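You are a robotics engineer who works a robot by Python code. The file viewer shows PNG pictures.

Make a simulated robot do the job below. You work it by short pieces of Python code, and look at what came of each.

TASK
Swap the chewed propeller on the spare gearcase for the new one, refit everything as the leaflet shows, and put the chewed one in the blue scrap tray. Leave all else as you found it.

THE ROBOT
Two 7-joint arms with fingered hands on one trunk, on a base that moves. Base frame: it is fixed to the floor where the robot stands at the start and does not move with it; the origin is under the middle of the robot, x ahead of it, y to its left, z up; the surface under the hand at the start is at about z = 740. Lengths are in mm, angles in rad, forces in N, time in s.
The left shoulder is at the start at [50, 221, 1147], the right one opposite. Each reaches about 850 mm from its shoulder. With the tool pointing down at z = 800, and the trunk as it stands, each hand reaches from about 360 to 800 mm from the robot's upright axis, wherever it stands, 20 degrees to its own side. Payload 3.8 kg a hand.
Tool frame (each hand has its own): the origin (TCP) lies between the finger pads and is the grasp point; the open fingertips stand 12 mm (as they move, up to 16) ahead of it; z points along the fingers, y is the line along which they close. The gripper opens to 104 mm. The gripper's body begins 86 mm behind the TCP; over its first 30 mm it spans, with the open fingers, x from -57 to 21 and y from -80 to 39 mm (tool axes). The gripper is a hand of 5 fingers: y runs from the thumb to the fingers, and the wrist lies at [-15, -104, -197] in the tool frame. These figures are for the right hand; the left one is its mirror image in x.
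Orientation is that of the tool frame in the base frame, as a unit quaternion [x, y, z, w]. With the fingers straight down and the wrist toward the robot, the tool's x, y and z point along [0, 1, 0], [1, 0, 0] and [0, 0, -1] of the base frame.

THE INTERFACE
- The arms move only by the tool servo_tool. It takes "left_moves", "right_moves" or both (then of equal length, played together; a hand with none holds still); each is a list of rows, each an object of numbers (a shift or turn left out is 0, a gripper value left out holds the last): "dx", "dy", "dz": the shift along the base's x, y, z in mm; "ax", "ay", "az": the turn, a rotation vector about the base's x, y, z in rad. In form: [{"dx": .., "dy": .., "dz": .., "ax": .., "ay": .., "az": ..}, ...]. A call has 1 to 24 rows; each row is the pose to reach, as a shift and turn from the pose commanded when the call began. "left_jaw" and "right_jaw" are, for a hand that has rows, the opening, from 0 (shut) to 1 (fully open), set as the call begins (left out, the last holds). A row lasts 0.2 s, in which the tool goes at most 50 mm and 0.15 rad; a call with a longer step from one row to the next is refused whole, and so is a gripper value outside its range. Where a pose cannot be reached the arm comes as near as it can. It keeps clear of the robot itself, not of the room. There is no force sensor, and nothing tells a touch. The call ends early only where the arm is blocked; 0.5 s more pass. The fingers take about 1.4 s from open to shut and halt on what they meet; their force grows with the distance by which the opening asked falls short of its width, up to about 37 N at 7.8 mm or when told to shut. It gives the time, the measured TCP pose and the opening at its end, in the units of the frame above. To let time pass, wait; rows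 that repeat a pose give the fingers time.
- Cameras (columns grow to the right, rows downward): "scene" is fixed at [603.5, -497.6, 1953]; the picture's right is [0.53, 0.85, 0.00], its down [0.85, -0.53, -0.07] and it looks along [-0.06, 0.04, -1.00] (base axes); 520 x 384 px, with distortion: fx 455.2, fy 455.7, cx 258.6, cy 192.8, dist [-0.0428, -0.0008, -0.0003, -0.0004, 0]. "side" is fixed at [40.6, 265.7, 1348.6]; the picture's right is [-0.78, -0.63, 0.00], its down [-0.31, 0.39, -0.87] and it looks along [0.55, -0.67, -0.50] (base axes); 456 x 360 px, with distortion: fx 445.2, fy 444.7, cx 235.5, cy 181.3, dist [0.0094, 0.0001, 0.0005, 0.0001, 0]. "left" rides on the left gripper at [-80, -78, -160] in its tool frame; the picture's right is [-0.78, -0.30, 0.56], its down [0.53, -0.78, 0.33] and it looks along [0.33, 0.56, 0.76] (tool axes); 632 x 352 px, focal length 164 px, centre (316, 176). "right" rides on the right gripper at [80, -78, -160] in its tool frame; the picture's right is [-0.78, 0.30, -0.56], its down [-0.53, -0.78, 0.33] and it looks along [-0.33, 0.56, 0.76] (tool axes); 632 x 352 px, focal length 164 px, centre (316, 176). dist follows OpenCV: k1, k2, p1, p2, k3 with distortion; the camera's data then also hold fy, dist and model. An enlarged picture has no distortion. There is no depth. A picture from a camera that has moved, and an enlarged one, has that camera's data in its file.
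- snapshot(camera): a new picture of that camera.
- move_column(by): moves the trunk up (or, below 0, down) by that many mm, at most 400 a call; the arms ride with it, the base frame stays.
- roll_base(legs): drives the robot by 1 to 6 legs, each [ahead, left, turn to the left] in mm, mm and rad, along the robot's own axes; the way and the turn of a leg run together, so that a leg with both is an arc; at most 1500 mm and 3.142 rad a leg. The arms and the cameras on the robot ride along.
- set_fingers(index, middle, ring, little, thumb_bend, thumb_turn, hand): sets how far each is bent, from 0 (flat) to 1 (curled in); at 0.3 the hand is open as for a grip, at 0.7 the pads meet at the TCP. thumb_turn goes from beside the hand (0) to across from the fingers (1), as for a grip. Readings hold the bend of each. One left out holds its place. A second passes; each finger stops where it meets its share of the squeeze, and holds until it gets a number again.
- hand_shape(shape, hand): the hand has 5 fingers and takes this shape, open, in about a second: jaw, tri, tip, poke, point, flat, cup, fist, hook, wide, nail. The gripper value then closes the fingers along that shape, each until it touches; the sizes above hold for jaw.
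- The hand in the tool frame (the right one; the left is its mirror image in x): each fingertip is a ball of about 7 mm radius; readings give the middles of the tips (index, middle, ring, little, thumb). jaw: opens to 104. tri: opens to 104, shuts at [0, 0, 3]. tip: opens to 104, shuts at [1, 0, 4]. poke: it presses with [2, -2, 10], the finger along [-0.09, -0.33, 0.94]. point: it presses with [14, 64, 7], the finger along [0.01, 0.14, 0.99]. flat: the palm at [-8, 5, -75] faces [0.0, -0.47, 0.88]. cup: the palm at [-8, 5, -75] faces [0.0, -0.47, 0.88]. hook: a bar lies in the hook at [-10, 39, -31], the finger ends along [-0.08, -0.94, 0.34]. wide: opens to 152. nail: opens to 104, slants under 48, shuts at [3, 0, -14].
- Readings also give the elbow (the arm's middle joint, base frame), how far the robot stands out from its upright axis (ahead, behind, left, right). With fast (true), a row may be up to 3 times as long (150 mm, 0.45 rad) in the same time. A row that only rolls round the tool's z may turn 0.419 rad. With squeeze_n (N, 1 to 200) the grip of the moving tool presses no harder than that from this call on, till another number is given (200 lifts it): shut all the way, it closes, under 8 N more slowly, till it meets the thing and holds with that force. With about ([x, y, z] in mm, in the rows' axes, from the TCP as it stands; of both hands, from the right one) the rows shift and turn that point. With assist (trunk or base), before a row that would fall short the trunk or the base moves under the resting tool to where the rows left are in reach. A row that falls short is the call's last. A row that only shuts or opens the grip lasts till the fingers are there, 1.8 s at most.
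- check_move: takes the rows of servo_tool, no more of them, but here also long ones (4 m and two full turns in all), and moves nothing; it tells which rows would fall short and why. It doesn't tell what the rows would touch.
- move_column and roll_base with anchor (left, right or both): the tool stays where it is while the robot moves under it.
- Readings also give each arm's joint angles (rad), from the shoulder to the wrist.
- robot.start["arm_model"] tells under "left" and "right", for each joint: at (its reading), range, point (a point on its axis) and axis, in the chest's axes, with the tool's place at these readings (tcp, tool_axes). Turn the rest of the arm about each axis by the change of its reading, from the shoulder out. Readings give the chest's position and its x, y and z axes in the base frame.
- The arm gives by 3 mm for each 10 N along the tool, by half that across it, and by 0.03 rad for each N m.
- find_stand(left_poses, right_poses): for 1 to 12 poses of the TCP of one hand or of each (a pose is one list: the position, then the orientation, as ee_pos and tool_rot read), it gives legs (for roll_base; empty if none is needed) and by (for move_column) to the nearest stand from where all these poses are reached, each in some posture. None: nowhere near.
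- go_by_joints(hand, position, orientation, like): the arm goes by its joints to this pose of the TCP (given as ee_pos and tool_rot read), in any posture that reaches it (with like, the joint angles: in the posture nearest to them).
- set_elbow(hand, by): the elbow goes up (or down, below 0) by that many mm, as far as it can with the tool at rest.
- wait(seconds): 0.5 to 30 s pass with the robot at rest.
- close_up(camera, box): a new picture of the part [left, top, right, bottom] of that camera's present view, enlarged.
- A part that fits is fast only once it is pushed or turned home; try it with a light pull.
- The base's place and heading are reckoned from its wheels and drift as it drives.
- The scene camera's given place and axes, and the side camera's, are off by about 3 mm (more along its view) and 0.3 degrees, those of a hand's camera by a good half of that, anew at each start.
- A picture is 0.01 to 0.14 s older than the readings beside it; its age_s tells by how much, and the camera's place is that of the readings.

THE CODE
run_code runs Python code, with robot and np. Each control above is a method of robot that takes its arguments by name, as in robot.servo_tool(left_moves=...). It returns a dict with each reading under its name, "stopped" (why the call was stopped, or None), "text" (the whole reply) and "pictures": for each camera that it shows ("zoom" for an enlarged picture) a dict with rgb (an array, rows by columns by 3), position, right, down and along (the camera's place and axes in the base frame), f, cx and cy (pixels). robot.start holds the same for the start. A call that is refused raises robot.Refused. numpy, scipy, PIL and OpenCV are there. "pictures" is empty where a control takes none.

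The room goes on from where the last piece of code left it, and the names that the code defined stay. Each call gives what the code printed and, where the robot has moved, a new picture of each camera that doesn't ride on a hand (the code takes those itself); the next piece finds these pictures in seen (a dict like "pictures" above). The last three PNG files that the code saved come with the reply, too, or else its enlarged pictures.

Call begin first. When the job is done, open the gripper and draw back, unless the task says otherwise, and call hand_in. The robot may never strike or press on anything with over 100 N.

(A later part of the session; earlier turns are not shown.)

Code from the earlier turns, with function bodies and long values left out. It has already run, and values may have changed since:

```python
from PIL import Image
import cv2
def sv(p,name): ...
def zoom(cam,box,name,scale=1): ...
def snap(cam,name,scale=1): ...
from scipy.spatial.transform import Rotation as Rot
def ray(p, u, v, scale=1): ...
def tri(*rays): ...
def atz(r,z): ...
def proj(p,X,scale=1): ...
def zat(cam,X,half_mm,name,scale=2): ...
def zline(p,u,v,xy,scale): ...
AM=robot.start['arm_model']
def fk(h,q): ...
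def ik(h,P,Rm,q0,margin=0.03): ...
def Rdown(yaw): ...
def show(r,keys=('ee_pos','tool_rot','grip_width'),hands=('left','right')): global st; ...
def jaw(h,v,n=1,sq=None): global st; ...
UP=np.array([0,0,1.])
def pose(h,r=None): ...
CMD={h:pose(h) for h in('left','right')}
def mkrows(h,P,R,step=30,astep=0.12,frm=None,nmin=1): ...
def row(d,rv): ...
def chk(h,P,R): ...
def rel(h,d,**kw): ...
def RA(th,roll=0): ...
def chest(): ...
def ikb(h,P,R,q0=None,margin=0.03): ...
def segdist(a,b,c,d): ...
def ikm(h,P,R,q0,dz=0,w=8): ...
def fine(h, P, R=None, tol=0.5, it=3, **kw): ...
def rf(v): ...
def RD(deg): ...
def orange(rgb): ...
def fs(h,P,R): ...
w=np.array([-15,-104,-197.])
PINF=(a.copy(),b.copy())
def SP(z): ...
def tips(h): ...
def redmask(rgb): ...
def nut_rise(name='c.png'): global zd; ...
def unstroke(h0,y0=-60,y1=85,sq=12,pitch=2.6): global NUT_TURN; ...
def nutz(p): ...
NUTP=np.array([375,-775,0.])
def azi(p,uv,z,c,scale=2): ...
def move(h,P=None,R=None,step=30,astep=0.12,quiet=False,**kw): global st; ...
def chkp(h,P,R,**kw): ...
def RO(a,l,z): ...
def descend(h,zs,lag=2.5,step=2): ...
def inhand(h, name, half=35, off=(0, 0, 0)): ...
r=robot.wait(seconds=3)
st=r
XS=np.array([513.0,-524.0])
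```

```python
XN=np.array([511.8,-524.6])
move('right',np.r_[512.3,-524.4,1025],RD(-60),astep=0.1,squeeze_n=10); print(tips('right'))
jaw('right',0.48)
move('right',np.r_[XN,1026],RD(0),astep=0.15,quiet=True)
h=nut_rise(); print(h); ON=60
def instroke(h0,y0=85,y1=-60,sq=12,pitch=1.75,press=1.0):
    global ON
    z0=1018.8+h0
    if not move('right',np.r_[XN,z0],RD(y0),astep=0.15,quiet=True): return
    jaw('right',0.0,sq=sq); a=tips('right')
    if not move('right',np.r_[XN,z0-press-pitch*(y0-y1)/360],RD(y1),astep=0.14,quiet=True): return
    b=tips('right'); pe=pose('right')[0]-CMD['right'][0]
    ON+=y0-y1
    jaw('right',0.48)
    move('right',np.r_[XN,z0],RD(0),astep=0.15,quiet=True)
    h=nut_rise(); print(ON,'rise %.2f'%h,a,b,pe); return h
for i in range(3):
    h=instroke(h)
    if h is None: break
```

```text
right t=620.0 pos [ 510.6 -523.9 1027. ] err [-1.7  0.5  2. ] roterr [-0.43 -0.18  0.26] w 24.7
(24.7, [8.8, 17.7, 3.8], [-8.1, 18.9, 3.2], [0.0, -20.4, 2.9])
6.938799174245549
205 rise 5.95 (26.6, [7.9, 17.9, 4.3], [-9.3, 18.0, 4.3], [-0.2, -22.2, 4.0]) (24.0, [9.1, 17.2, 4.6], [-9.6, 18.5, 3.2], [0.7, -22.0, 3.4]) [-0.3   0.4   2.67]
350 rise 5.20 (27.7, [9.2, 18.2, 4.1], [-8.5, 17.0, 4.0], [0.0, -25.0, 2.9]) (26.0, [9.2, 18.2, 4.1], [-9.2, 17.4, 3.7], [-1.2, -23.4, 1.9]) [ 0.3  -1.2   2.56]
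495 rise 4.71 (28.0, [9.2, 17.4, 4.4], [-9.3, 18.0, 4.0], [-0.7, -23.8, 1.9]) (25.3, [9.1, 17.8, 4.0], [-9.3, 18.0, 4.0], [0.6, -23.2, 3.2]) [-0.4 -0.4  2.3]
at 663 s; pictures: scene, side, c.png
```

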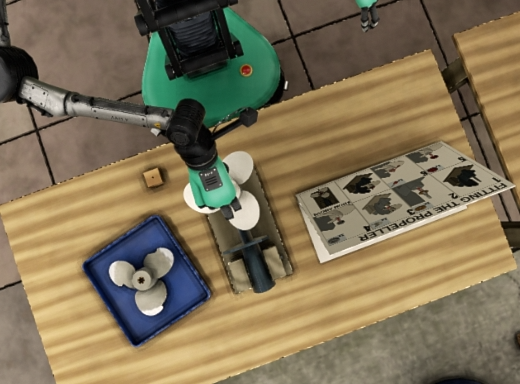

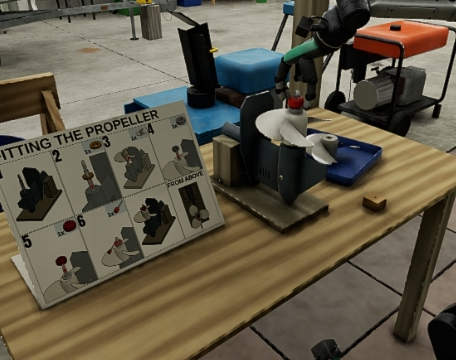

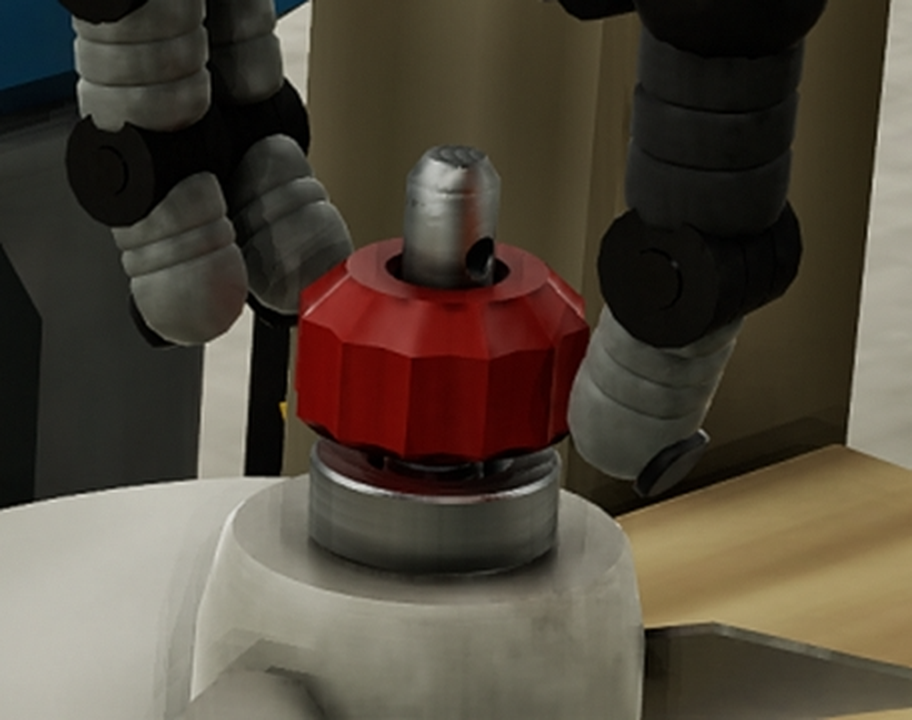

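```python
for i in range(6):
    hh=instroke(h,press=0.3)
    if hh is None: break
    h=hh if abs(hh-(h-0.7))<0.8 else h-0.7
print(h)
```

```text
640 rise 4.21 (27.1, [8.7, 19.0, 2.8], [-9.4, 19.6, 4.8], [-0.5, -22.1, 3.1]) (24.6, [8.7, 19.0, 2.8], [-8.5, 18.5, 4.2], [-0.5, -22.1, 3.1]) [-1.4 -0.7  2.4]
785 rise 3.22 (27.4, [9.4, 19.0, 4.9], [-9.0, 19.1, 3.6], [-0.1, -24.3, 3.3]) (24.5, [8.0, 19.7, 4.8], [-9.4, 18.6, 2.7], [-0.2, -22.1, 3.1]) [-0.6  -0.1   1.89]
930 rise 2.48 (24.4, [8.9, 17.3, 5.7], [-9.4, 18.9, 3.8], [-1.0, -23.8, 2.7]) (22.3, [8.9, 17.3, 5.7], [-9.4, 18.9, 3.8], [-1.5, -21.9, 2.9]) [ 0.6  -0.7   1.78]
1075 rise 1.98 (28.3, [9.0, 18.5, 4.5], [-9.0, 19.3, 3.3], [0.5, -22.2, 3.5]) (25.5, [9.4, 17.7, 4.6], [-9.1, 18.9, 3.5], [-0.7, -21.9, 4.0]) [-1.3   0.4   1.33]
1220 rise 0.99 (25.5, [8.8, 17.4, 4.3], [-8.8, 18.2, 4.2], [0.1, -23.4, 2.8]) (23.4, [8.8, 17.4, 4.3], [-8.8, 18.2, 4.2], [0.1, -23.4, 2.8]) [0.1  0.8  2.22]
1365 rise 0.50 (24.7, [9.1, 16.8, 3.9], [-8.4, 17.5, 4.1], [0.0, -22.9, 2.5]) (25.0, [9.4, 18.0, 4.1], [-8.4, 17.5, 4.1], [0.0, -21.7, 2.2]) [-1.8  -1.6   1.81]
0.4956285124461106
at 743 s; pictures: scene, side, c.png
```

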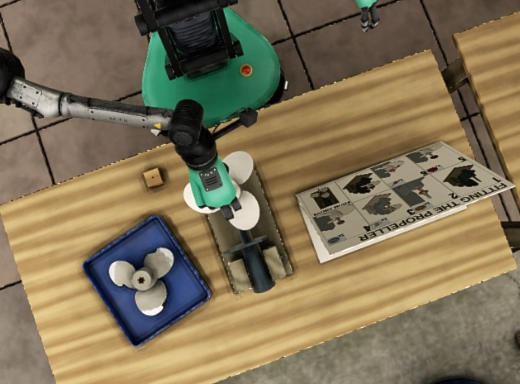

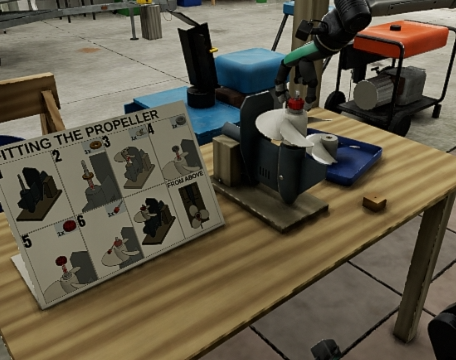

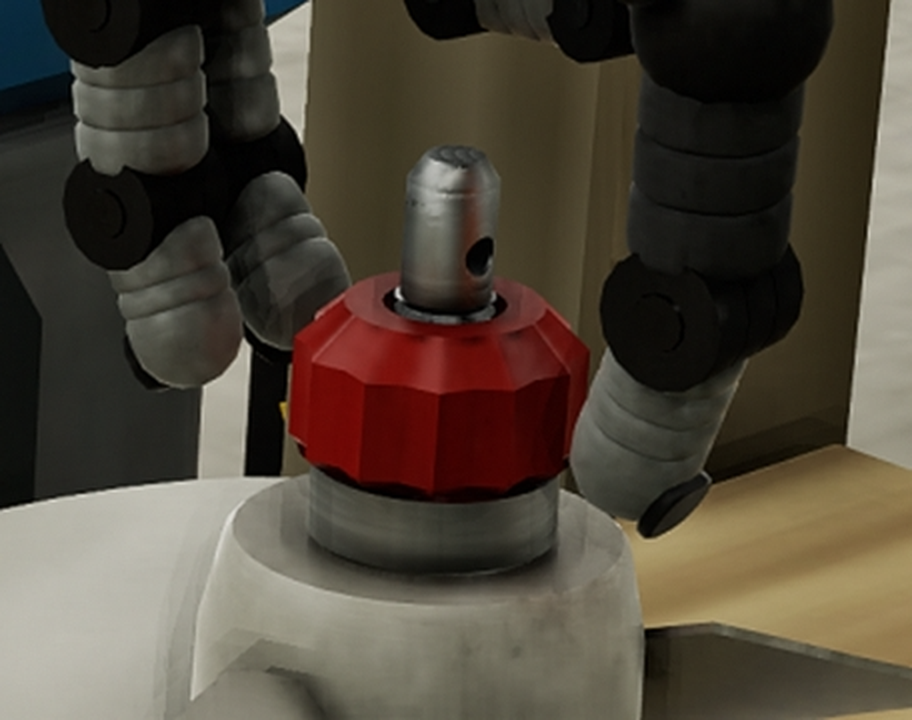

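```python
def crop_hand(h,box):
    return robot.close_up(camera=h,box=box)['pictures']['zoom']
move('right',np.r_[XN,1019],RD(85),astep=0.15,quiet=True)
jaw('right',0.0,sq=20)
p0=robot.snapshot(camera='right')['pictures']['right']; c=proj(p0,pose('right')[0]); print(c)
BOXR=[int(c[0])-40,int(c[1])-24,int(c[0])+46,int(c[1])+24]
ims=[]
for y in (85,65,45,25,5,-15,-35,-55):
    if y!=85: move('right',np.r_[XN,1018.7],RD(y),astep=0.1,quiet=True)
    p,Rm=pose('right'); er=np.degrees(Rot.from_matrix(Rm@RD(y).T).as_rotvec())
    print(y,tips('right'),er,p)
    im=crop_hand('right',BOXR)['rgb'][:,120:520].copy(); cv2.putText(im,str(y),(5,30),0,1,(255,255,0),2); ims.append(im)
    if abs(st['right_fingertips'][4][0])>7: break
while len(ims)<8: ims.append(ims[0]*0)
Image.fromarray(np.vstack([np.hstack(ims[:4]),np.hstack(ims[4:])])).save('a.png')
```

```text
[313.29 205.25]
85 (27.6, [8.7, 18.1, 3.7], [-9.5, 19.4, 3.1], [-0.1, -23.0, 3.1]) [-0.02 -0.11  0.06] [ 509.7 -523.3 1020.9]
65 (25.0, [8.7, 18.1, 3.7], [-8.7, 18.2, 3.2], [-1.0, -22.3, 2.4]) [ 0.22 -0.07  0.11] [ 509.9 -523.3 1020.7]
45 (25.0, [8.7, 18.1, 3.7], [-8.7, 18.2, 3.2], [-1.0, -22.3, 2.4]) [ 0.04 -0.41  0.07] [ 510.6 -523.6 1020.8]
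25 (24.7, [8.7, 18.1, 3.7], [-8.7, 18.2, 3.2], [-1.0, -22.3, 2.4]) [-0.04 -0.41  0.44] [ 512.4 -524.7 1020.6]
5 (23.7, [9.6, 16.9, 4.3], [-8.7, 18.5, 3.9], [-2.2, -20.8, 3.1]) [ 0.06 -0.41  0.23] [ 512.  -524.6 1020.5]
-15 (21.5, [9.6, 17.9, 3.6], [-9.0, 19.3, 4.2], [-4.0, -20.9, 3.7]) [-0.11 -0.47  0.7 ] [ 512.  -525.  1020.5]
-35 (20.6, [9.6, 17.9, 3.6], [-9.0, 19.3, 4.2], [-3.9, -21.6, 2.9]) [-0.21 -0.08  0.74] [ 511.4 -525.3 1020. ]
-55 (18.3, [6.8, 10.1, 1.7], [-8.5, 16.2, 2.7], [13.7, 3.0, -4.4]) [-0.31 -0.18  0.16] [ 517.9 -526.3 1019.7]
at 759 s; pictures: scene, side, a.png
```

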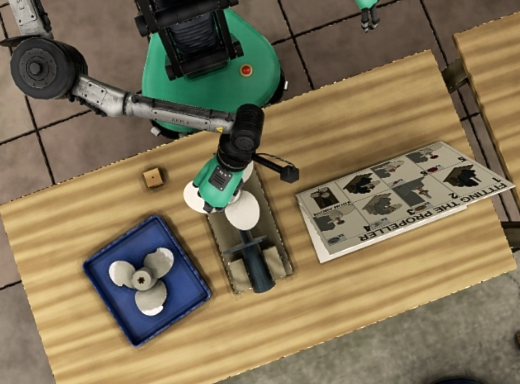

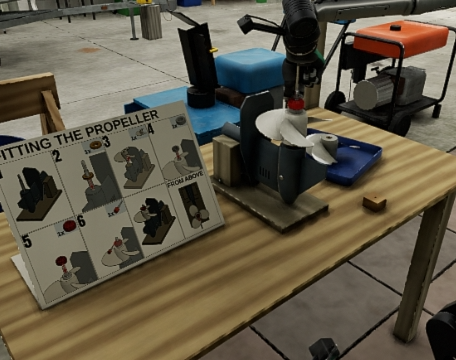

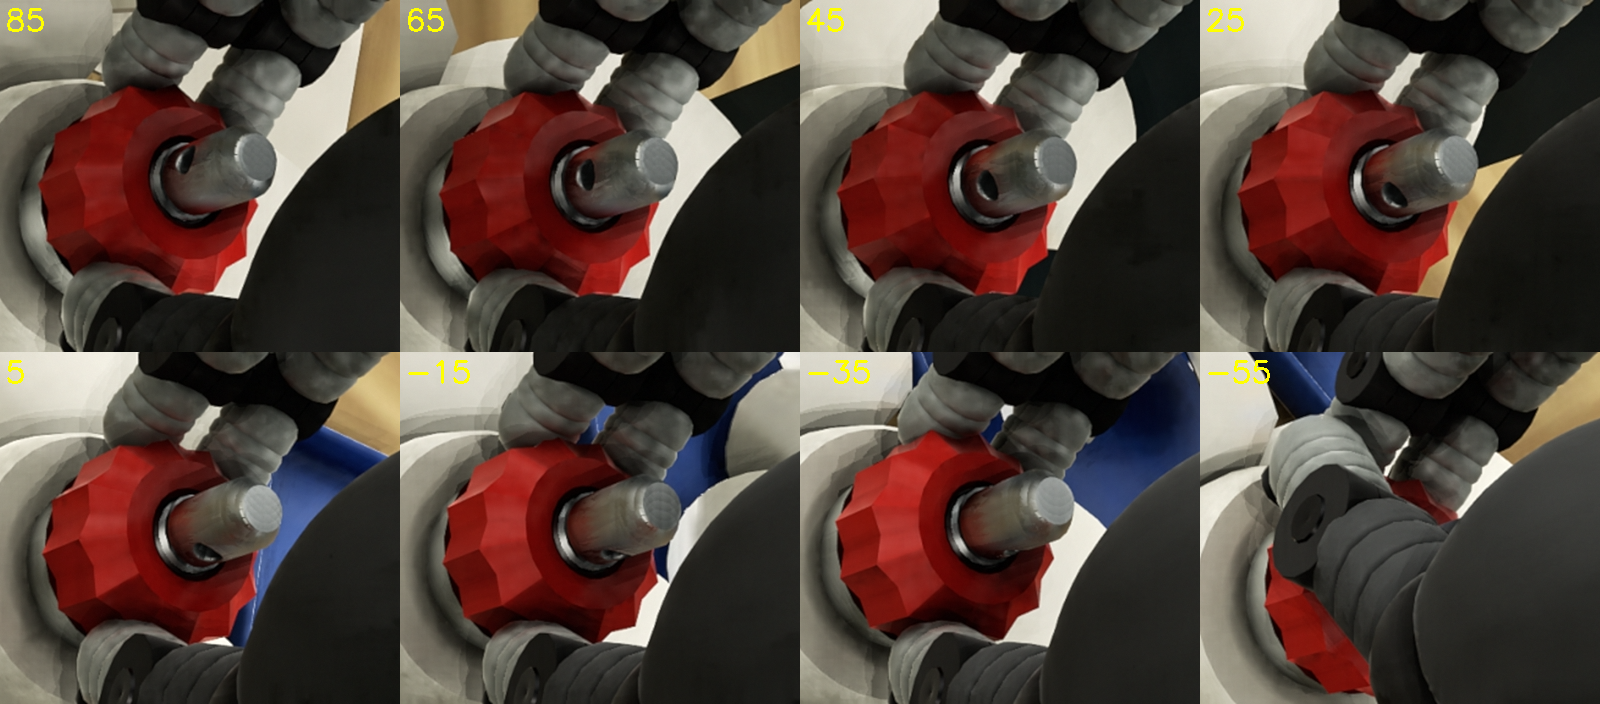

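```python
rel('right',[0,0,2],quiet=True)
jaw('right',0.55); print(tips('right'))
move('right',np.r_[XN,1090],RD(-55),step=12)
move('right',np.array([430,-680,1130.]),RD(0),step=35)
zd=zoom('side',[274,82,320,122],'a.png',2)
zs=zoom('scene',[205,165,249,205],'b.png',2)
```

```text
(57.1, [8.2, 35.0, 5.0], [-7.8, 36.3, 3.9], [-0.2, -37.3, 3.1])
right t=764.7 pos [ 511.3 -523.1 1091.3] err [-0.5  1.5  1.3] roterr [-0.38  0.16  0.16] w 57.0
right t=766.9 pos [ 429.1 -680.2 1133.4] err [-0.9 -0.2  3.4] roterr [-0.28 -0.38  0.11] w 57.0
at 768 s; pictures: scene, side, a.png, b.png
```

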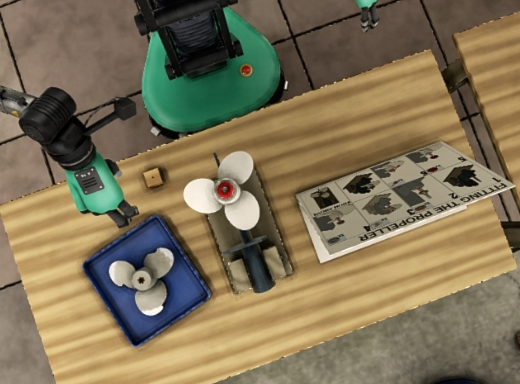

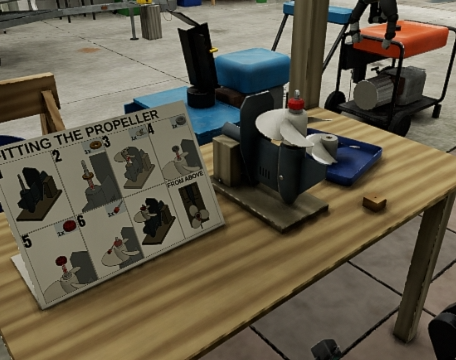

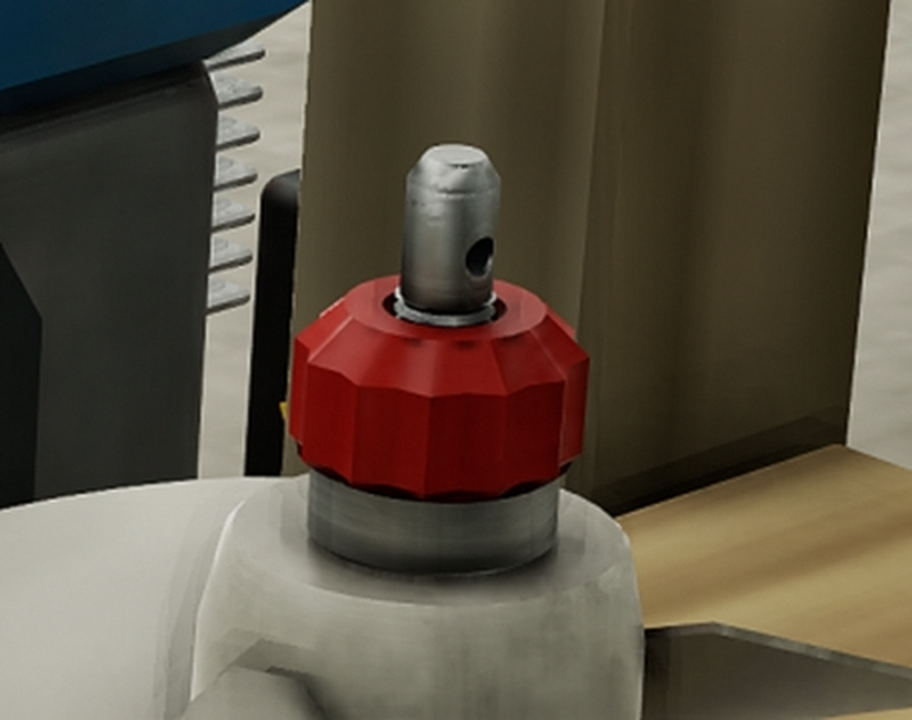

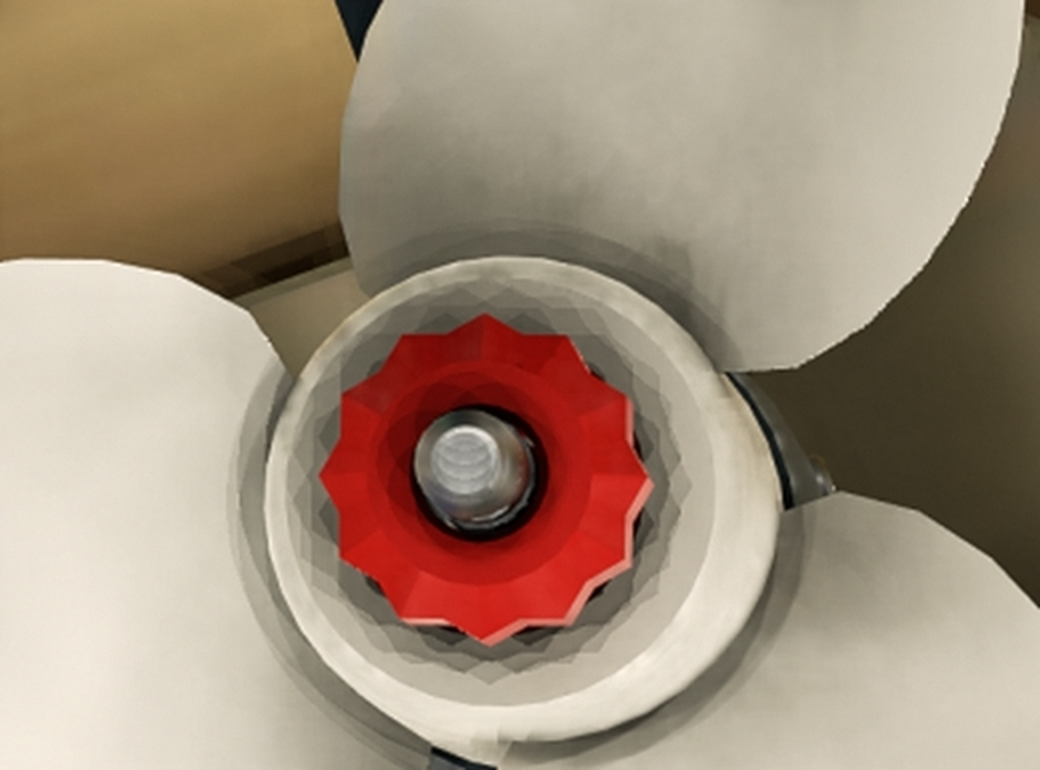

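```python
move('right',RO(330,-400,1100),RD(-30),step=40)
snap('right','a.png',2); pl=snap('left','b.png',2)
zl=zat('left',(PINF[0]+PINF[1])/2,120,'c.png')
print(st['text'])
```

```text
right t=771.5 pos [ 218.9 -819.4 1099.4] err [ 1.64  0.5  -0.6 ] roterr [-0.3   0.12  0.1 ] w 57.0
t: 771.5
left_ee_pos: [249.5, 22.7, 750.0]
left_tool_rot: [0.658, 0.753, -0.001, -0.001]
left_grip_width: 96.7
left_shape: tri
left_bend: [0.31, 0.3, 0.95, 0.96, 0.34, 0.97]
left_fingertips: [[-9.3, 56.9, 3.2], [9.2, 58.8, 4.0], [24.8, -6.4, -55.1], [37.1, -8.2, -61.7], [0.4, -60.1, 1.0]]
left_joint angles: [-0.913, 0.435, 0.283, 1.831, 0.283, -0.391, 0.428]
left_elbow: [-120.5, 20.0, 1143.6]
right_ee_pos: [218.9, -819.4, 1099.4]
right_tool_rot: [0.914, 0.406, -0.002, 0.002]
right_grip_width: 57.0
right_shape: tri
right_bend: [0.48, 0.48, 0.95, 0.96, 0.48, 1.0]
right_fingertips: [[8.2, 35.0, 5.0], [-7.8, 36.3, 3.9], [-25.3, -7.6, -56.3], [-37.2, -7.6, -62.0], [-0.2, -37.3, 3.1]]
right_joint angles: [1.314, 1.932, -1.443, 2.478, 0.911, -1.161, 1.255]
right_elbow: [-185.8, -844.2, 1347.6]
right joints allow a turn about the tool's z of: [1.047, -4.014]
trunk travel left (down, up): [-392.0, 64.0]
robot x, y, heading: [-19.8, -358.7, -0.215]
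stands out: [390.0, 331.0, 498.0, 572.0]
chest position: [-46.9, -355.1, 1322.5]
chest axes: [[0.9772, -0.2118, -0.0125], [0.2118, 0.9773, 0.0], [0.0122, -0.0026, 0.9999]]
at 773 s; pictures: scene, side, a.png, b.png, c.png
```

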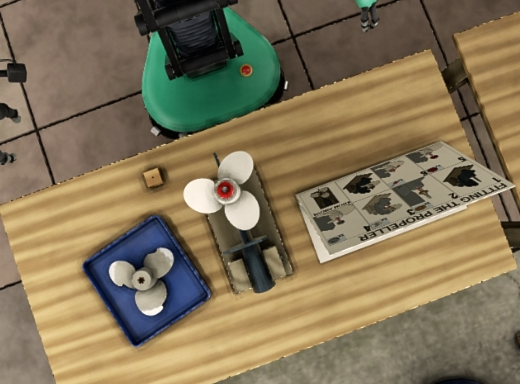

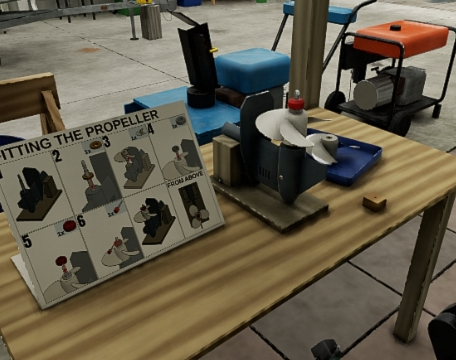

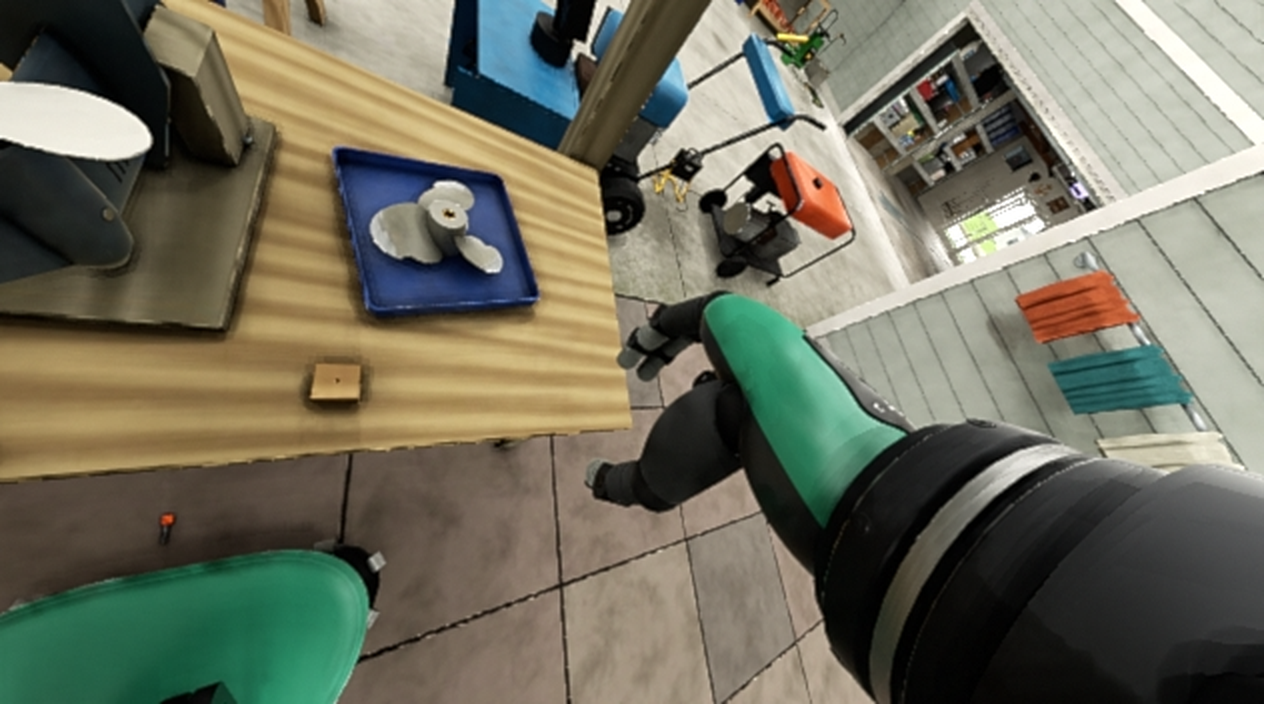

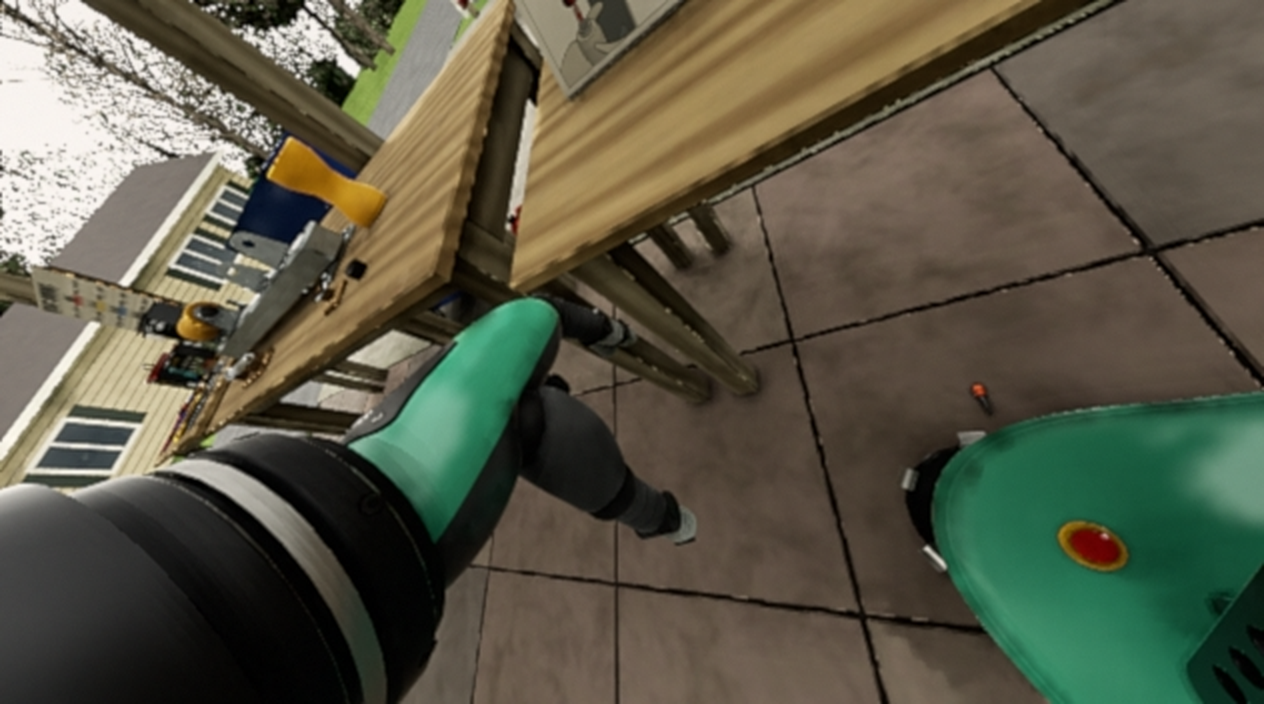

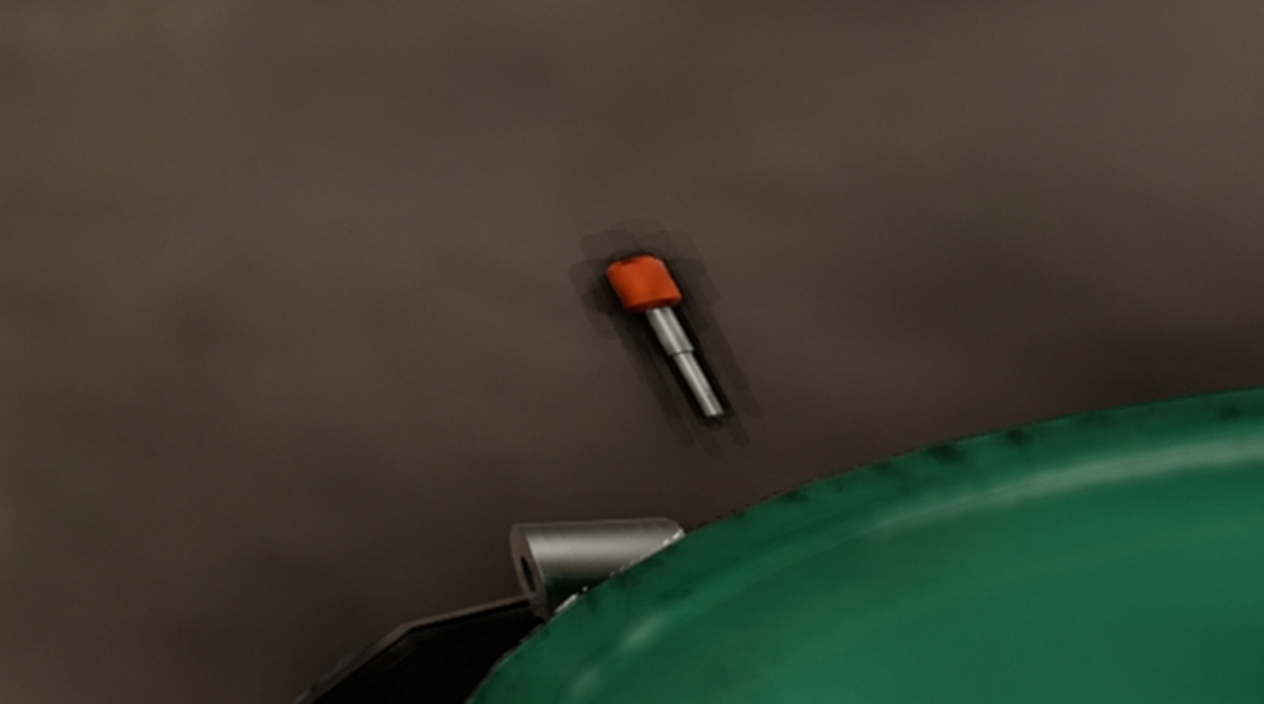

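```python
r=robot.roll_base(legs=[[-380,0,0]]); st=r; print(r['stopped'],r['robot x, y, heading'])
CMD={h:pose(h) for h in('left','right')}
move('left',RO(260,450,850),RD(20))
move('right',RO(330,-420,950),RD(-20))
r=robot.move_column(by=-392); st=r; print(r['text'])
CMD={h:pose(h) for h in('left','right')}
c,Rc=chest()
for h in ('left','right'):
    sh=c+Rc@np.array(AM[h]['point'][1]); print(h,sh,rf(sh-RO(0,0,0)))
```

```text
None [-394.0, -279.2, -0.212]
left t=779.9 pos [-45.8 106.6 851.3] err [-0.67  0.58  1.3 ] roterr [-0.02  0.32 -0.1 ] w 96.7
right t=781.7 pos [-160.6 -759.1  947.7] err [-1.04  0.23 -2.3 ] roterr [ 0.06 -0.1   0.1 ] w 57.0
t: 787.4
left_ee_pos: [-45.4, 105.9, 458.6]
left_tool_rot: [0.658, 0.753, -0.001, -0.001]
left_grip_width: 96.7
left_shape: tri
left_bend: [0.31, 0.3, 0.95, 0.96, 0.34, 0.97]
left_fingertips: [[-9.3, 56.9, 3.2], [9.2, 58.8, 4.0], [24.8, -6.4, -55.1], [37.1, -8.2, -61.7], [0.4, -60.1, 1.0]]
left_joint angles: [-0.955, 0.377, 0.719, 2.334, 0.693, -0.445, 0.276]
left_elbow: [-431.0, 83.3, 829.2]
right_ee_pos: [-177.3, -755.6, 499.7]
right_tool_rot: [0.872, 0.482, -0.064, -0.053]
right_grip_width: 57.0
right_shape: tri
right_bend: [0.48, 0.48, 0.95, 0.96, 0.48, 1.0]
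right_fingertips: [[8.2, 35.0, 5.0], [-7.8, 36.3, 3.9], [-25.3, -7.6, -56.3], [-37.2, -7.6, -62.0], [-0.2, -37.3, 3.1]]
right_joint angles: [0.997, 2.135, -1.527, 2.491, 0.103, -0.569, 1.775]
right_elbow: [-407.3, -773.0, 989.9]
trunk travel left (down, up): [-1.0, 456.0]
robot x, y, heading: [-393.8, -279.3, -0.212]
stands out: [391.0, 356.0, 517.0, 546.0]
chest position: [-280.8, -304.0, 892.9]
chest axes: [[0.842, -0.1826, -0.5077], [0.2119, 0.9773, 0.0], [0.4962, -0.1076, 0.8615]]
the right hand was carried 17.0 mm aside
left [-200.38  -94.99  872.92] [150.1  221.02 872.92]
right [-294.03 -527.17  873.  ] [ 149.89 -221.19  873.  ]
at 787 s; pictures: scene, side
```

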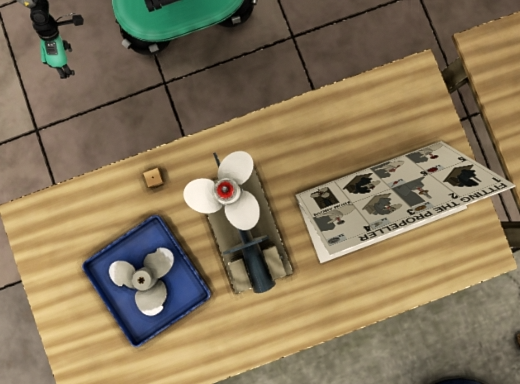

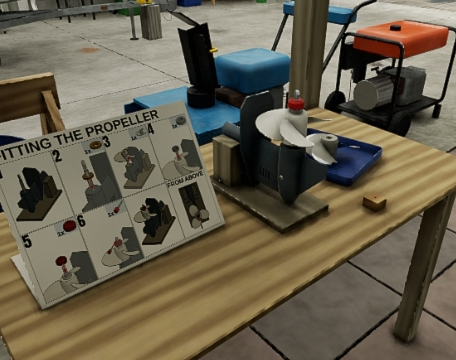

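```python
from scipy.optimize import minimize
def reach(h,tp):
    rg=np.array(AM[h]['range']); sh=np.array(AM[h]['point'][1]); best=None
    for k in range(6):
        q0=np.array([0.5,0,0,0.3,0,0,0])+np.random.randn(7)*0.3
        def f(q):
            p,R,pts=fk(h,q); return -np.linalg.norm(p+R@np.array(tp,float)-pts[1])
        s=minimize(f,np.clip(q0,rg[:,0],rg[:,1]),bounds=rg)
        if best is None or s.fun<best.fun: best=s
    return -best.fun,best.x
for tp in ([0,0,0],[0,0,10],[14,64,7]): print(tp,reach('right',tp))
for sh in ('flat','point','wide','nail'):
    r=robot.hand_shape(shape=sh,hand='right'); st=r
    ft=np.array(r['right_fingertips']); print(sh,r['right_bend'],ft.tolist(),np.linalg.norm(ft-w,axis=1))
```

```text
[0, 0, 0] (np.float64(846.6621461337573), array([ 0.32,  0.66,  0.21,  0.19,  0.8 ,  0.1 , -0.79]))
[0, 0, 10] (np.float64(855.5275290131544), array([ 0.63, -0.1 ,  0.17,  0.19,  0.4 ,  0.1 , -0.54]))
[14, 64, 7] (np.float64(889.2998943108942), array([ 0.65, -0.07,  0.37,  0.19, -2.86,  0.2 , -1.74]))
flat [0.03, 0.02, 0.08, 0.13, 0.34, 0.15] [[10.7, 94.2, -22.4], [-9.5, 104.2, -16.4], [-31.8, 90.0, -15.8], [-54.7, 68.2, -27.9], [47.1, 53.1, -45.6]] [265.38 275.67 265.99 244.59 226.85]
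point [0.26, 0.96, 0.96, 0.96, 0.96, 0.58] [[13.6, 65.9, -1.9], [-8.4, -8.1, -52.0], [-24.6, -9.7, -56.8], [-38.8, -10.4, -61.0], [19.1, 32.9, -27.2]] [260.28 173.97 169.24 166.8  220.76]
wide [0.14, 0.21, 0.19, 0.18, 0.0, 0.84] [[6.6, 82.5, -14.1], [-10.7, 76.8, -9.8], [-29.0, 75.2, -11.9], [-47.9, 67.3, -26.9], [2.2, -81.1, -11.7]] [262.11 260.29 258.01 243.64 187.5 ]
nail [0.3, 0.91, 0.92, 0.92, 0.3, 0.97] [[-0.1, 59.0, 1.5], [-8.8, -2.5, -43.1], [-26.4, -6.3, -50.3], [-37.2, -7.0, -54.9], [-0.1, -60.1, 1.2]] [257.28 184.46 176.62 173.48 203.55]
at 793 s; pictures: scene, side
```

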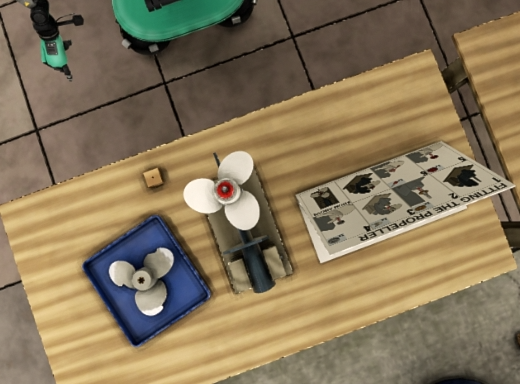

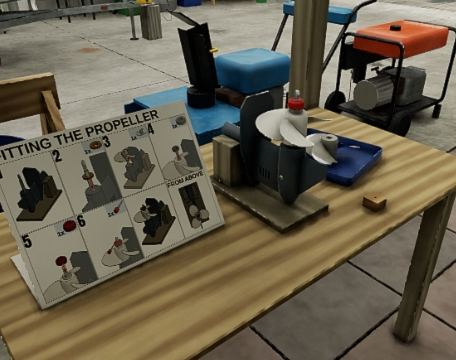

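```python
r=robot.hand_shape(shape='flat',hand='right'); st=r
MT=np.array([-9.5,104.2,-16.4])
def shoulder(h):
    c,Rc=chest(); return c+Rc@np.array(AM[h]['point'][1])
def hangpose(h,tipP,az,tp=MT):
    # finger line along shoulder->tip; az = azimuth (robot frame, deg) that the back of the hand faces
    ww=w*[1 if h=='right' else -1,1,1]
    u=(tipP-shoulder(h)); u/=np.linalg.norm(u)
    ut=(tp-ww); ut/=np.linalg.norm(ut)
    xt=np.array([1.,0,0]); xt=xt-ut*(xt@ut); xt/=np.linalg.norm(xt); bt=np.cross(ut,xt)   # back of hand, tool frame
    hd=st['robot x, y, heading'][2]+np.radians(az)
    b=np.array([np.cos(hd),np.sin(hd),0]); b=b-u*(b@u); b/=np.linalg.norm(b); x=np.cross(b,u)
    R=np.c_[x,b,u]@np.c_[xt,bt,ut].T
    return tipP-R@tp,R
P,R=hangpose('right',RO(230,-470,200),-45); print(P,R,R@w)
print(chkp('right',P,R))
```

```text
[-306.56 -695.27  235.67] [[ 0.83  0.38 -0.41]
 [ 0.53 -0.78  0.33]
 [-0.19 -0.49 -0.85]] [ 28.68   7.4  221.3 ]
every row is in reach
at 796 s; pictures: scene, side
```

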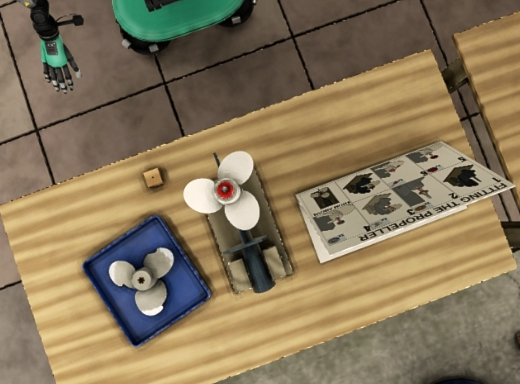

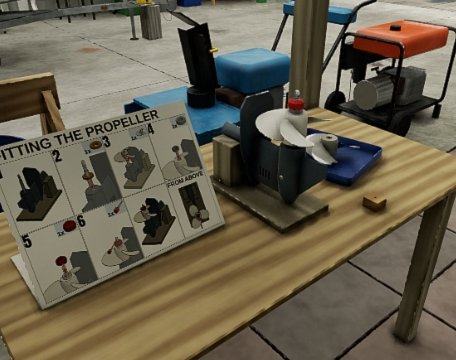

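```python
move('right',P,R,step=30); print(st['right_joint angles'],st['right_elbow'],st['chest position'])
def chkto(h,P,R):
    d,rv,n=mkrows(h,P,R,step=25,astep=0.12); n=min(max(n,8),24)
    t=robot.check_move(**{h+'_moves':[row(d*i/n,rv*i/n) for i in range(1,n+1)]})['text'].split('\n')[0]
    return t.replace('; with assist the robot looks for a place from which the rows are in reach','').replace(h+' hand would fall short: ','')
for ang in (0,-30,-60,-90,-120,-150):
    for dd in (160,210,260):
        a=150+dd*np.cos(np.radians(ang)); l=-221+dd*np.sin(np.radians(ang))
        P,R=hangpose('right',RO(a,l,7),ang)
        print(ang,dd,chkto('right',P,R)[:170])
```

```text
right t=801.1 pos [-307.  -694.9  233.7] err [-0.44  0.37 -1.97] roterr [ 0.52 -0.27 -0.47] w 0.0
[0.86, 1.285, -1.812, 1.751, 0.25, -0.675, 2.203] [-323.7, -801.1, 762.5] [-280.3, -305.8, 890.1]
0 160 every row is in reach
0 210 every row is in reach
0 260 row 12 (row 12: the arm is stretched; short by 8.0 mm and 0.017 rad; no clear posture reaches the last pose from here)
-30 160 every row is in reach
-30 210 every row is in reach
-30 260 row 10 (row 10: the arm is stretched; short by 9.0 mm and 0.017 rad; no clear posture reaches the last pose from here)
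-60 160 every row is in reach
-60 210 every row is in reach
-60 260 row 9 (row 9: the arm is stretched; short by 9.0 mm and 0.017 rad; no clear posture reaches the last pose from here)
-90 160 every row is in reach
-90 210 every row is in reach
-90 260 row 8 (row 8: the arm is stretched; short by 6.0 mm and 0.017 rad; no clear posture reaches the last pose from here)
-120 160 every row is in reach
-120 210 every row is in reach
-120 260 row 12 (row 12: joint 7 at its end (1 is at the shoulder); short by 5.0 mm and 0.035 rad; no clear posture reaches the last pose from here)
-150 160 row 13, 14, 15, 16 (row 13: the arm would meet the robot's body; short by 11.0 mm and 0.087 rad; no clear posture reaches the last pose from here)
-150 210 row 14, 15, 16 (row 14: the arm would meet the robot's body; short by 17.0 mm and 0.122 rad; no clear posture reaches the last pose from here)
-150 260 row 14, 15, 16 (row 14: the arm would meet the robot's body; short by 8.0 mm and 0.052 rad; no clear posture reaches the last pose from here)
at 803 s; pictures: scene, side
```

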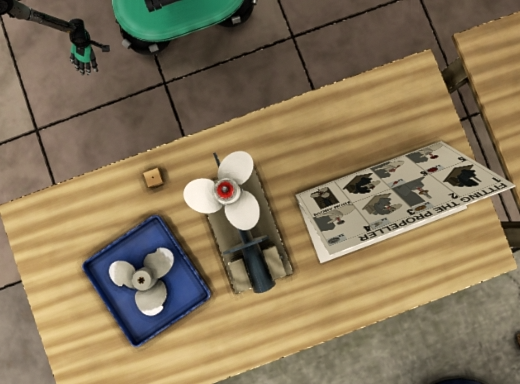

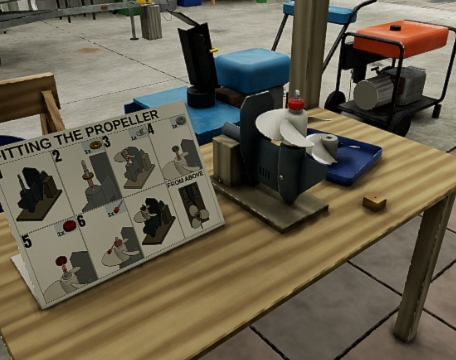

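```python
for ang in (10,-20,-90,-110):
    for dd in (60,90,120):
        a=150+dd*np.cos(np.radians(ang)); l=-221+dd*np.sin(np.radians(ang))
        P,R=hangpose('right',RO(a,l,-20),ang)
        print('flat',ang,dd,chkto('right',P,R)[:120])
r=robot.hand_shape(shape='tip',hand='right'); st=r; jaw('right',0.25)
for ang in (10,-90):
    for dd in (100,130,160):
      for az in (0,180):
        a=150+dd*np.cos(np.radians(ang)); l=-221+dd*np.sin(np.radians(ang))
        P,R=hangpose('right',RO(a,l,7),ang+az,tp=np.array([0,0,3.]))
        print('pinch',ang,dd,az,chkto('right',P,R)[:120])
```

```text
flat 10 60 row 9, 10, 11 (row 9: the arm would meet the robot's body; short by 24.0 mm and 0.087 rad; no clear posture reaches the 
flat 10 90 row 9, 10, 11 (row 9: the arm would meet the robot's body; short by 17.0 mm and 0.07 rad; no clear posture reaches the l
flat 10 120 row 10, 11 (row 10: the arm would meet the robot's body; short by 26.0 mm and 0.087 rad; no clear posture reaches the la
flat -20 60 row 9, 10, 11 (row 9: the arm would meet the robot's body; short by 14.0 mm and 0.035 rad; no clear posture reaches the 
flat -20 90 row 10, 11 (row 10: the arm would meet the robot's body; short by 7.0 mm and 0.017 rad; no clear posture reaches the las
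flat -20 120 every row is in reach
flat -90 60 row 9, 10, 11 (row 9: the arm would meet the robot's body; short by 6.0 mm and 0.017 rad; no clear posture reaches the l
flat -90 90 row 11 (row 11: the arm would meet the robot's body; short by 23.0 mm and 0.07 rad; no clear posture reaches the last po
flat -90 120 every row is in reach
flat -110 60 row 9, 10, 11 (row 9: the arm would meet the robot's body; short by 11.0 mm and 0.052 rad; no clear posture reaches the 
flat -110 90 row 10, 11 (row 10: the arm would meet the robot's body; short by 17.0 mm and 0.087 rad; no clear posture reaches the la
flat -110 120 row 10 (row 10: the arm would meet the robot's body; short by 15.0 mm and 0.07 rad; no clear posture reaches the last po
pinch 10 100 0 row 10, 11, 12, 13 (row 10: the arm would meet the robot's body; short by 3.0 mm and 0.017 rad; no clear posture reaches
pinch 10 100 180 row 15, 16, 17, 18, 19 (row 15: the arm would meet the robot's body; short by 18.0 mm and 0.14 rad; no clear posture rea
pinch 10 130 0 row 11, 12, 13 (row 11: the arm would meet the robot's body; short by 3.0 mm and 0.017 rad; no clear posture reaches the
pinch 10 130 180 row 15, 16, 17, 18, 19 (row 15: the arm would meet the robot's body; short by 7.0 mm and 0.052 rad; no clear posture rea
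pinch 10 160 0 row 13, 14 (row 13: the arm is stretched; short by 15.0 mm and 0.052 rad; no clear posture reaches the last pose from he
pinch 10 160 180 row 17, 18, 19 (row 17: the arm would meet the robot's body; short by 16.0 mm and 0.105 rad; no clear posture reaches th
pinch -90 100 0 row 10 (row 10: the arm is stretched; short by 24.0 mm and 0.087 rad; no clear posture reaches the last pose from here)
pinch -90 100 180 row 19, 20 (row 19: the arm is stretched; short by 11.0 mm and 0.105 rad; no clear posture reaches the last pose from he
pinch -90 130 0 row 9, 10 (row 9: the arm is stretched; short by 4.0 mm and 0.017 rad; no clear posture reaches the last pose from here)
pinch -90 130 180 row 19, 20 (row 19: the arm is stretched; short by 14.0 mm and 0.122 rad; no clear posture reaches the last pose from he
pinch -90 160 0 row 9, 10 (row 9: the arm is stretched; short by 9.0 mm and 0.035 rad; no clear posture reaches the last pose from here)
pinch -90 160 180 row 18, 19, 20 (row 18: the arm is stretched; short by 9.0 mm and 0.087 rad; no clear posture reaches the last pose from
at 810 s; pictures: scene, side
```

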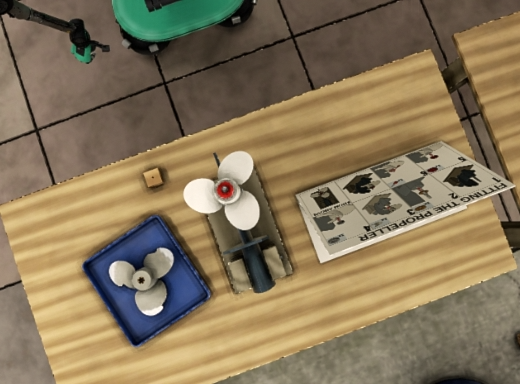

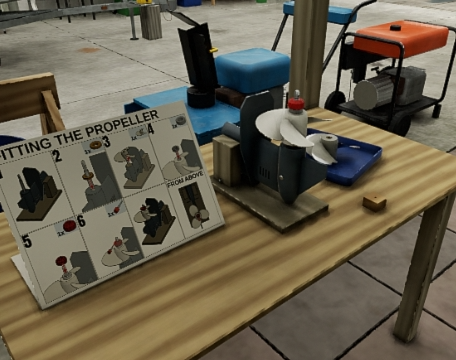

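```python
r=robot.hand_shape(shape='flat',hand='right'); st=r
for b in (0,0.1,0.2,0.3,0.4,0.5):
    r=robot.set_fingers(index=b,middle=b,ring=b,little=b,hand='right'); r=robot.wait(seconds=0.5); st=r
    ft=np.array(r['right_fingertips']); print(b,ft[:4].tolist(),'d',np.linalg.norm(ft[:4]-w,axis=1).round(),'gap',np.linalg.norm(np.diff(ft[:4],axis=0),axis=1))
r=robot.set_fingers(index=0,middle=0,ring=0,little=0,hand='right')
for tt in (0,0.3,0.6,1.0):
    out=[]
    for tb in (0.3,0.5,0.7,0.9):
        r=robot.set_fingers(thumb_bend=tb,thumb_turn=tt,hand='right'); st=r
        f=np.array(r['right_fingertips'][4]); out.append((tb,f.round().tolist(),round(float(np.linalg.norm(f-w)))))
    print(tt,out)
r=robot.move_column(by=-40); st=r; print(r['stopped'],r['chest position'],r['trunk travel left (down, up)'])
```

```text
0 [[12.2, 97.5, -26.1], [-10.8, 105.5, -19.3], [-32.5, 96.6, -24.6], [-55.0, 77.0, -37.7]] d [266. 275. 265. 244.] gap [25.28 24.05 32.59]
0.1 [[9.8, 85.2, -13.2], [-10.1, 91.4, -6.3], [-30.5, 86.1, -14.4], [-51.9, 71.1, -30.0]] d [265. 273. 264. 245.] gap [21.96 22.58 30.44]
0.2 [[8.2, 71.9, -3.2], [-11.3, 76.4, -0.2], [-28.6, 72.9, -4.9], [-50.2, 63.5, -24.7]] d [263. 267. 261. 243.] gap [20.24 18.27 30.77]
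0.3 [[5.8, 57.1, 2.7], [-10.2, 61.1, 3.6], [-26.9, 60.0, -0.4], [-46.6, 53.3, -17.4]] d [257. 260. 256. 241.] gap [16.52 17.21 26.87]
0.4 [[7.0, 59.7, 1.0], [-10.3, 46.1, 3.4], [-27.8, 45.7, 0.0], [-47.1, 43.8, -12.1]] d [258. 250. 248. 239.] gap [22.14 17.83 22.86]
0.5 [[6.4, 33.7, 4.2], [-11.4, 32.5, 3.9], [-27.7, 34.4, -0.1], [-50.6, 46.5, -12.6]] d [245. 243. 241. 241.] gap [17.84 16.89 28.76]
0 [(0.3, [94.0, 15.0, -60.0], 212), (0.5, [102.0, -7.0, -74.0], 196), (0.7, [92.0, 17.0, -70.0], 206), (0.9, [76.0, 33.0, -58.0], 215)]
0.3 [(0.3, [92.0, -42.0, -40.0], 200), (0.5, [87.0, -26.0, -36.0], 206), (0.7, [75.0, 2.0, -30.0], 218), (0.9, [52.0, 30.0, -34.0], 221)]
0.6 [(0.3, [79.0, -45.0, -26.0], 204), (0.5, [57.0, -51.0, -10.0], 208), (0.7, [52.0, -23.0, -3.0], 221), (0.9, [42.0, 17.0, -16.0], 225)]
1.0 [(0.3, [66.0, -34.0, -12.0], 213), (0.5, [0.0, -51.0, 2.0], 207), (0.7, [-2.0, -19.0, 6.0], 220), (0.9, [2.0, 0.0, 3.0], 226)]
None [-279.2, -304.0, 888.2] [0.0, 456.0]
at 847 s; pictures: scene, side
```

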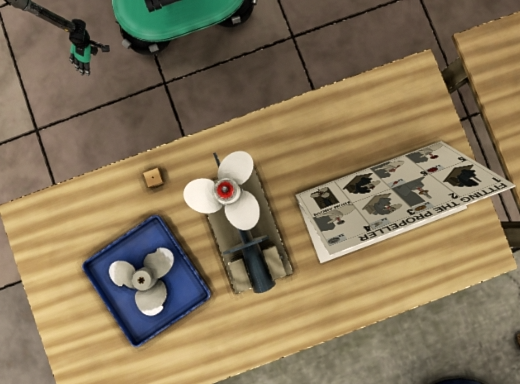

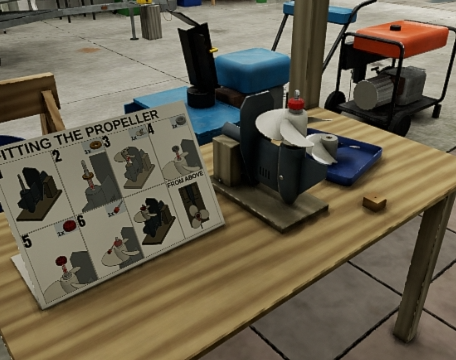

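```python
r=robot.hand_shape(shape='flat',hand='right'); st=r
r=robot.set_fingers(index=0.13,middle=0.2,ring=0.9,little=0.9,hand='right'); r=robot.wait(seconds=1.5); st=r
print(r['right_bend'],r['right_fingertips'])
CMD={h:pose(h) for h in('left','right')}
def RY(deg): return Rdown(st['robot x, y, heading'][2]+np.radians(deg))
for tgt,yw in [(RO(420,300,400),-30),(RO(430,130,200),-70)]:
    print(chkp('left',tgt,RY(yw)))
    if not move('left',tgt,RY(yw),step=35): break
print(st['left_elbow'],st['left_joint angles'],st['chest position'])
pl=snap('left','a.png',2)
```

```text
[0.12, 0.2, 0.72, 0.72, 0.33, 0.13] [[9.0, 81.4, -9.9], [-11.2, 76.0, 0.1], [-26.9, 1.6, -4.0], [-47.1, 6.1, -18.5], [41.2, 56.2, -45.7]]
every row is in reach
left t=855.6 pos [ 80.  -74.1 400.6] err [0.08 0.29 0.6 ] roterr [-0.06 -0.15  0.3 ] w 96.7
every row is in reach
left t=858.1 pos [  53.4 -241.   199.5] err [-0.53  1.69 -0.5 ] roterr [-0.35  0.09  0.17] w 96.7
[-123.2, 34.7, 618.5] [0.658, 0.59, -0.93, 1.243, 1.398, -0.49, -1.265] [-280.3, -304.7, 889.4]
at 858 s; pictures: scene, side, a.png
```

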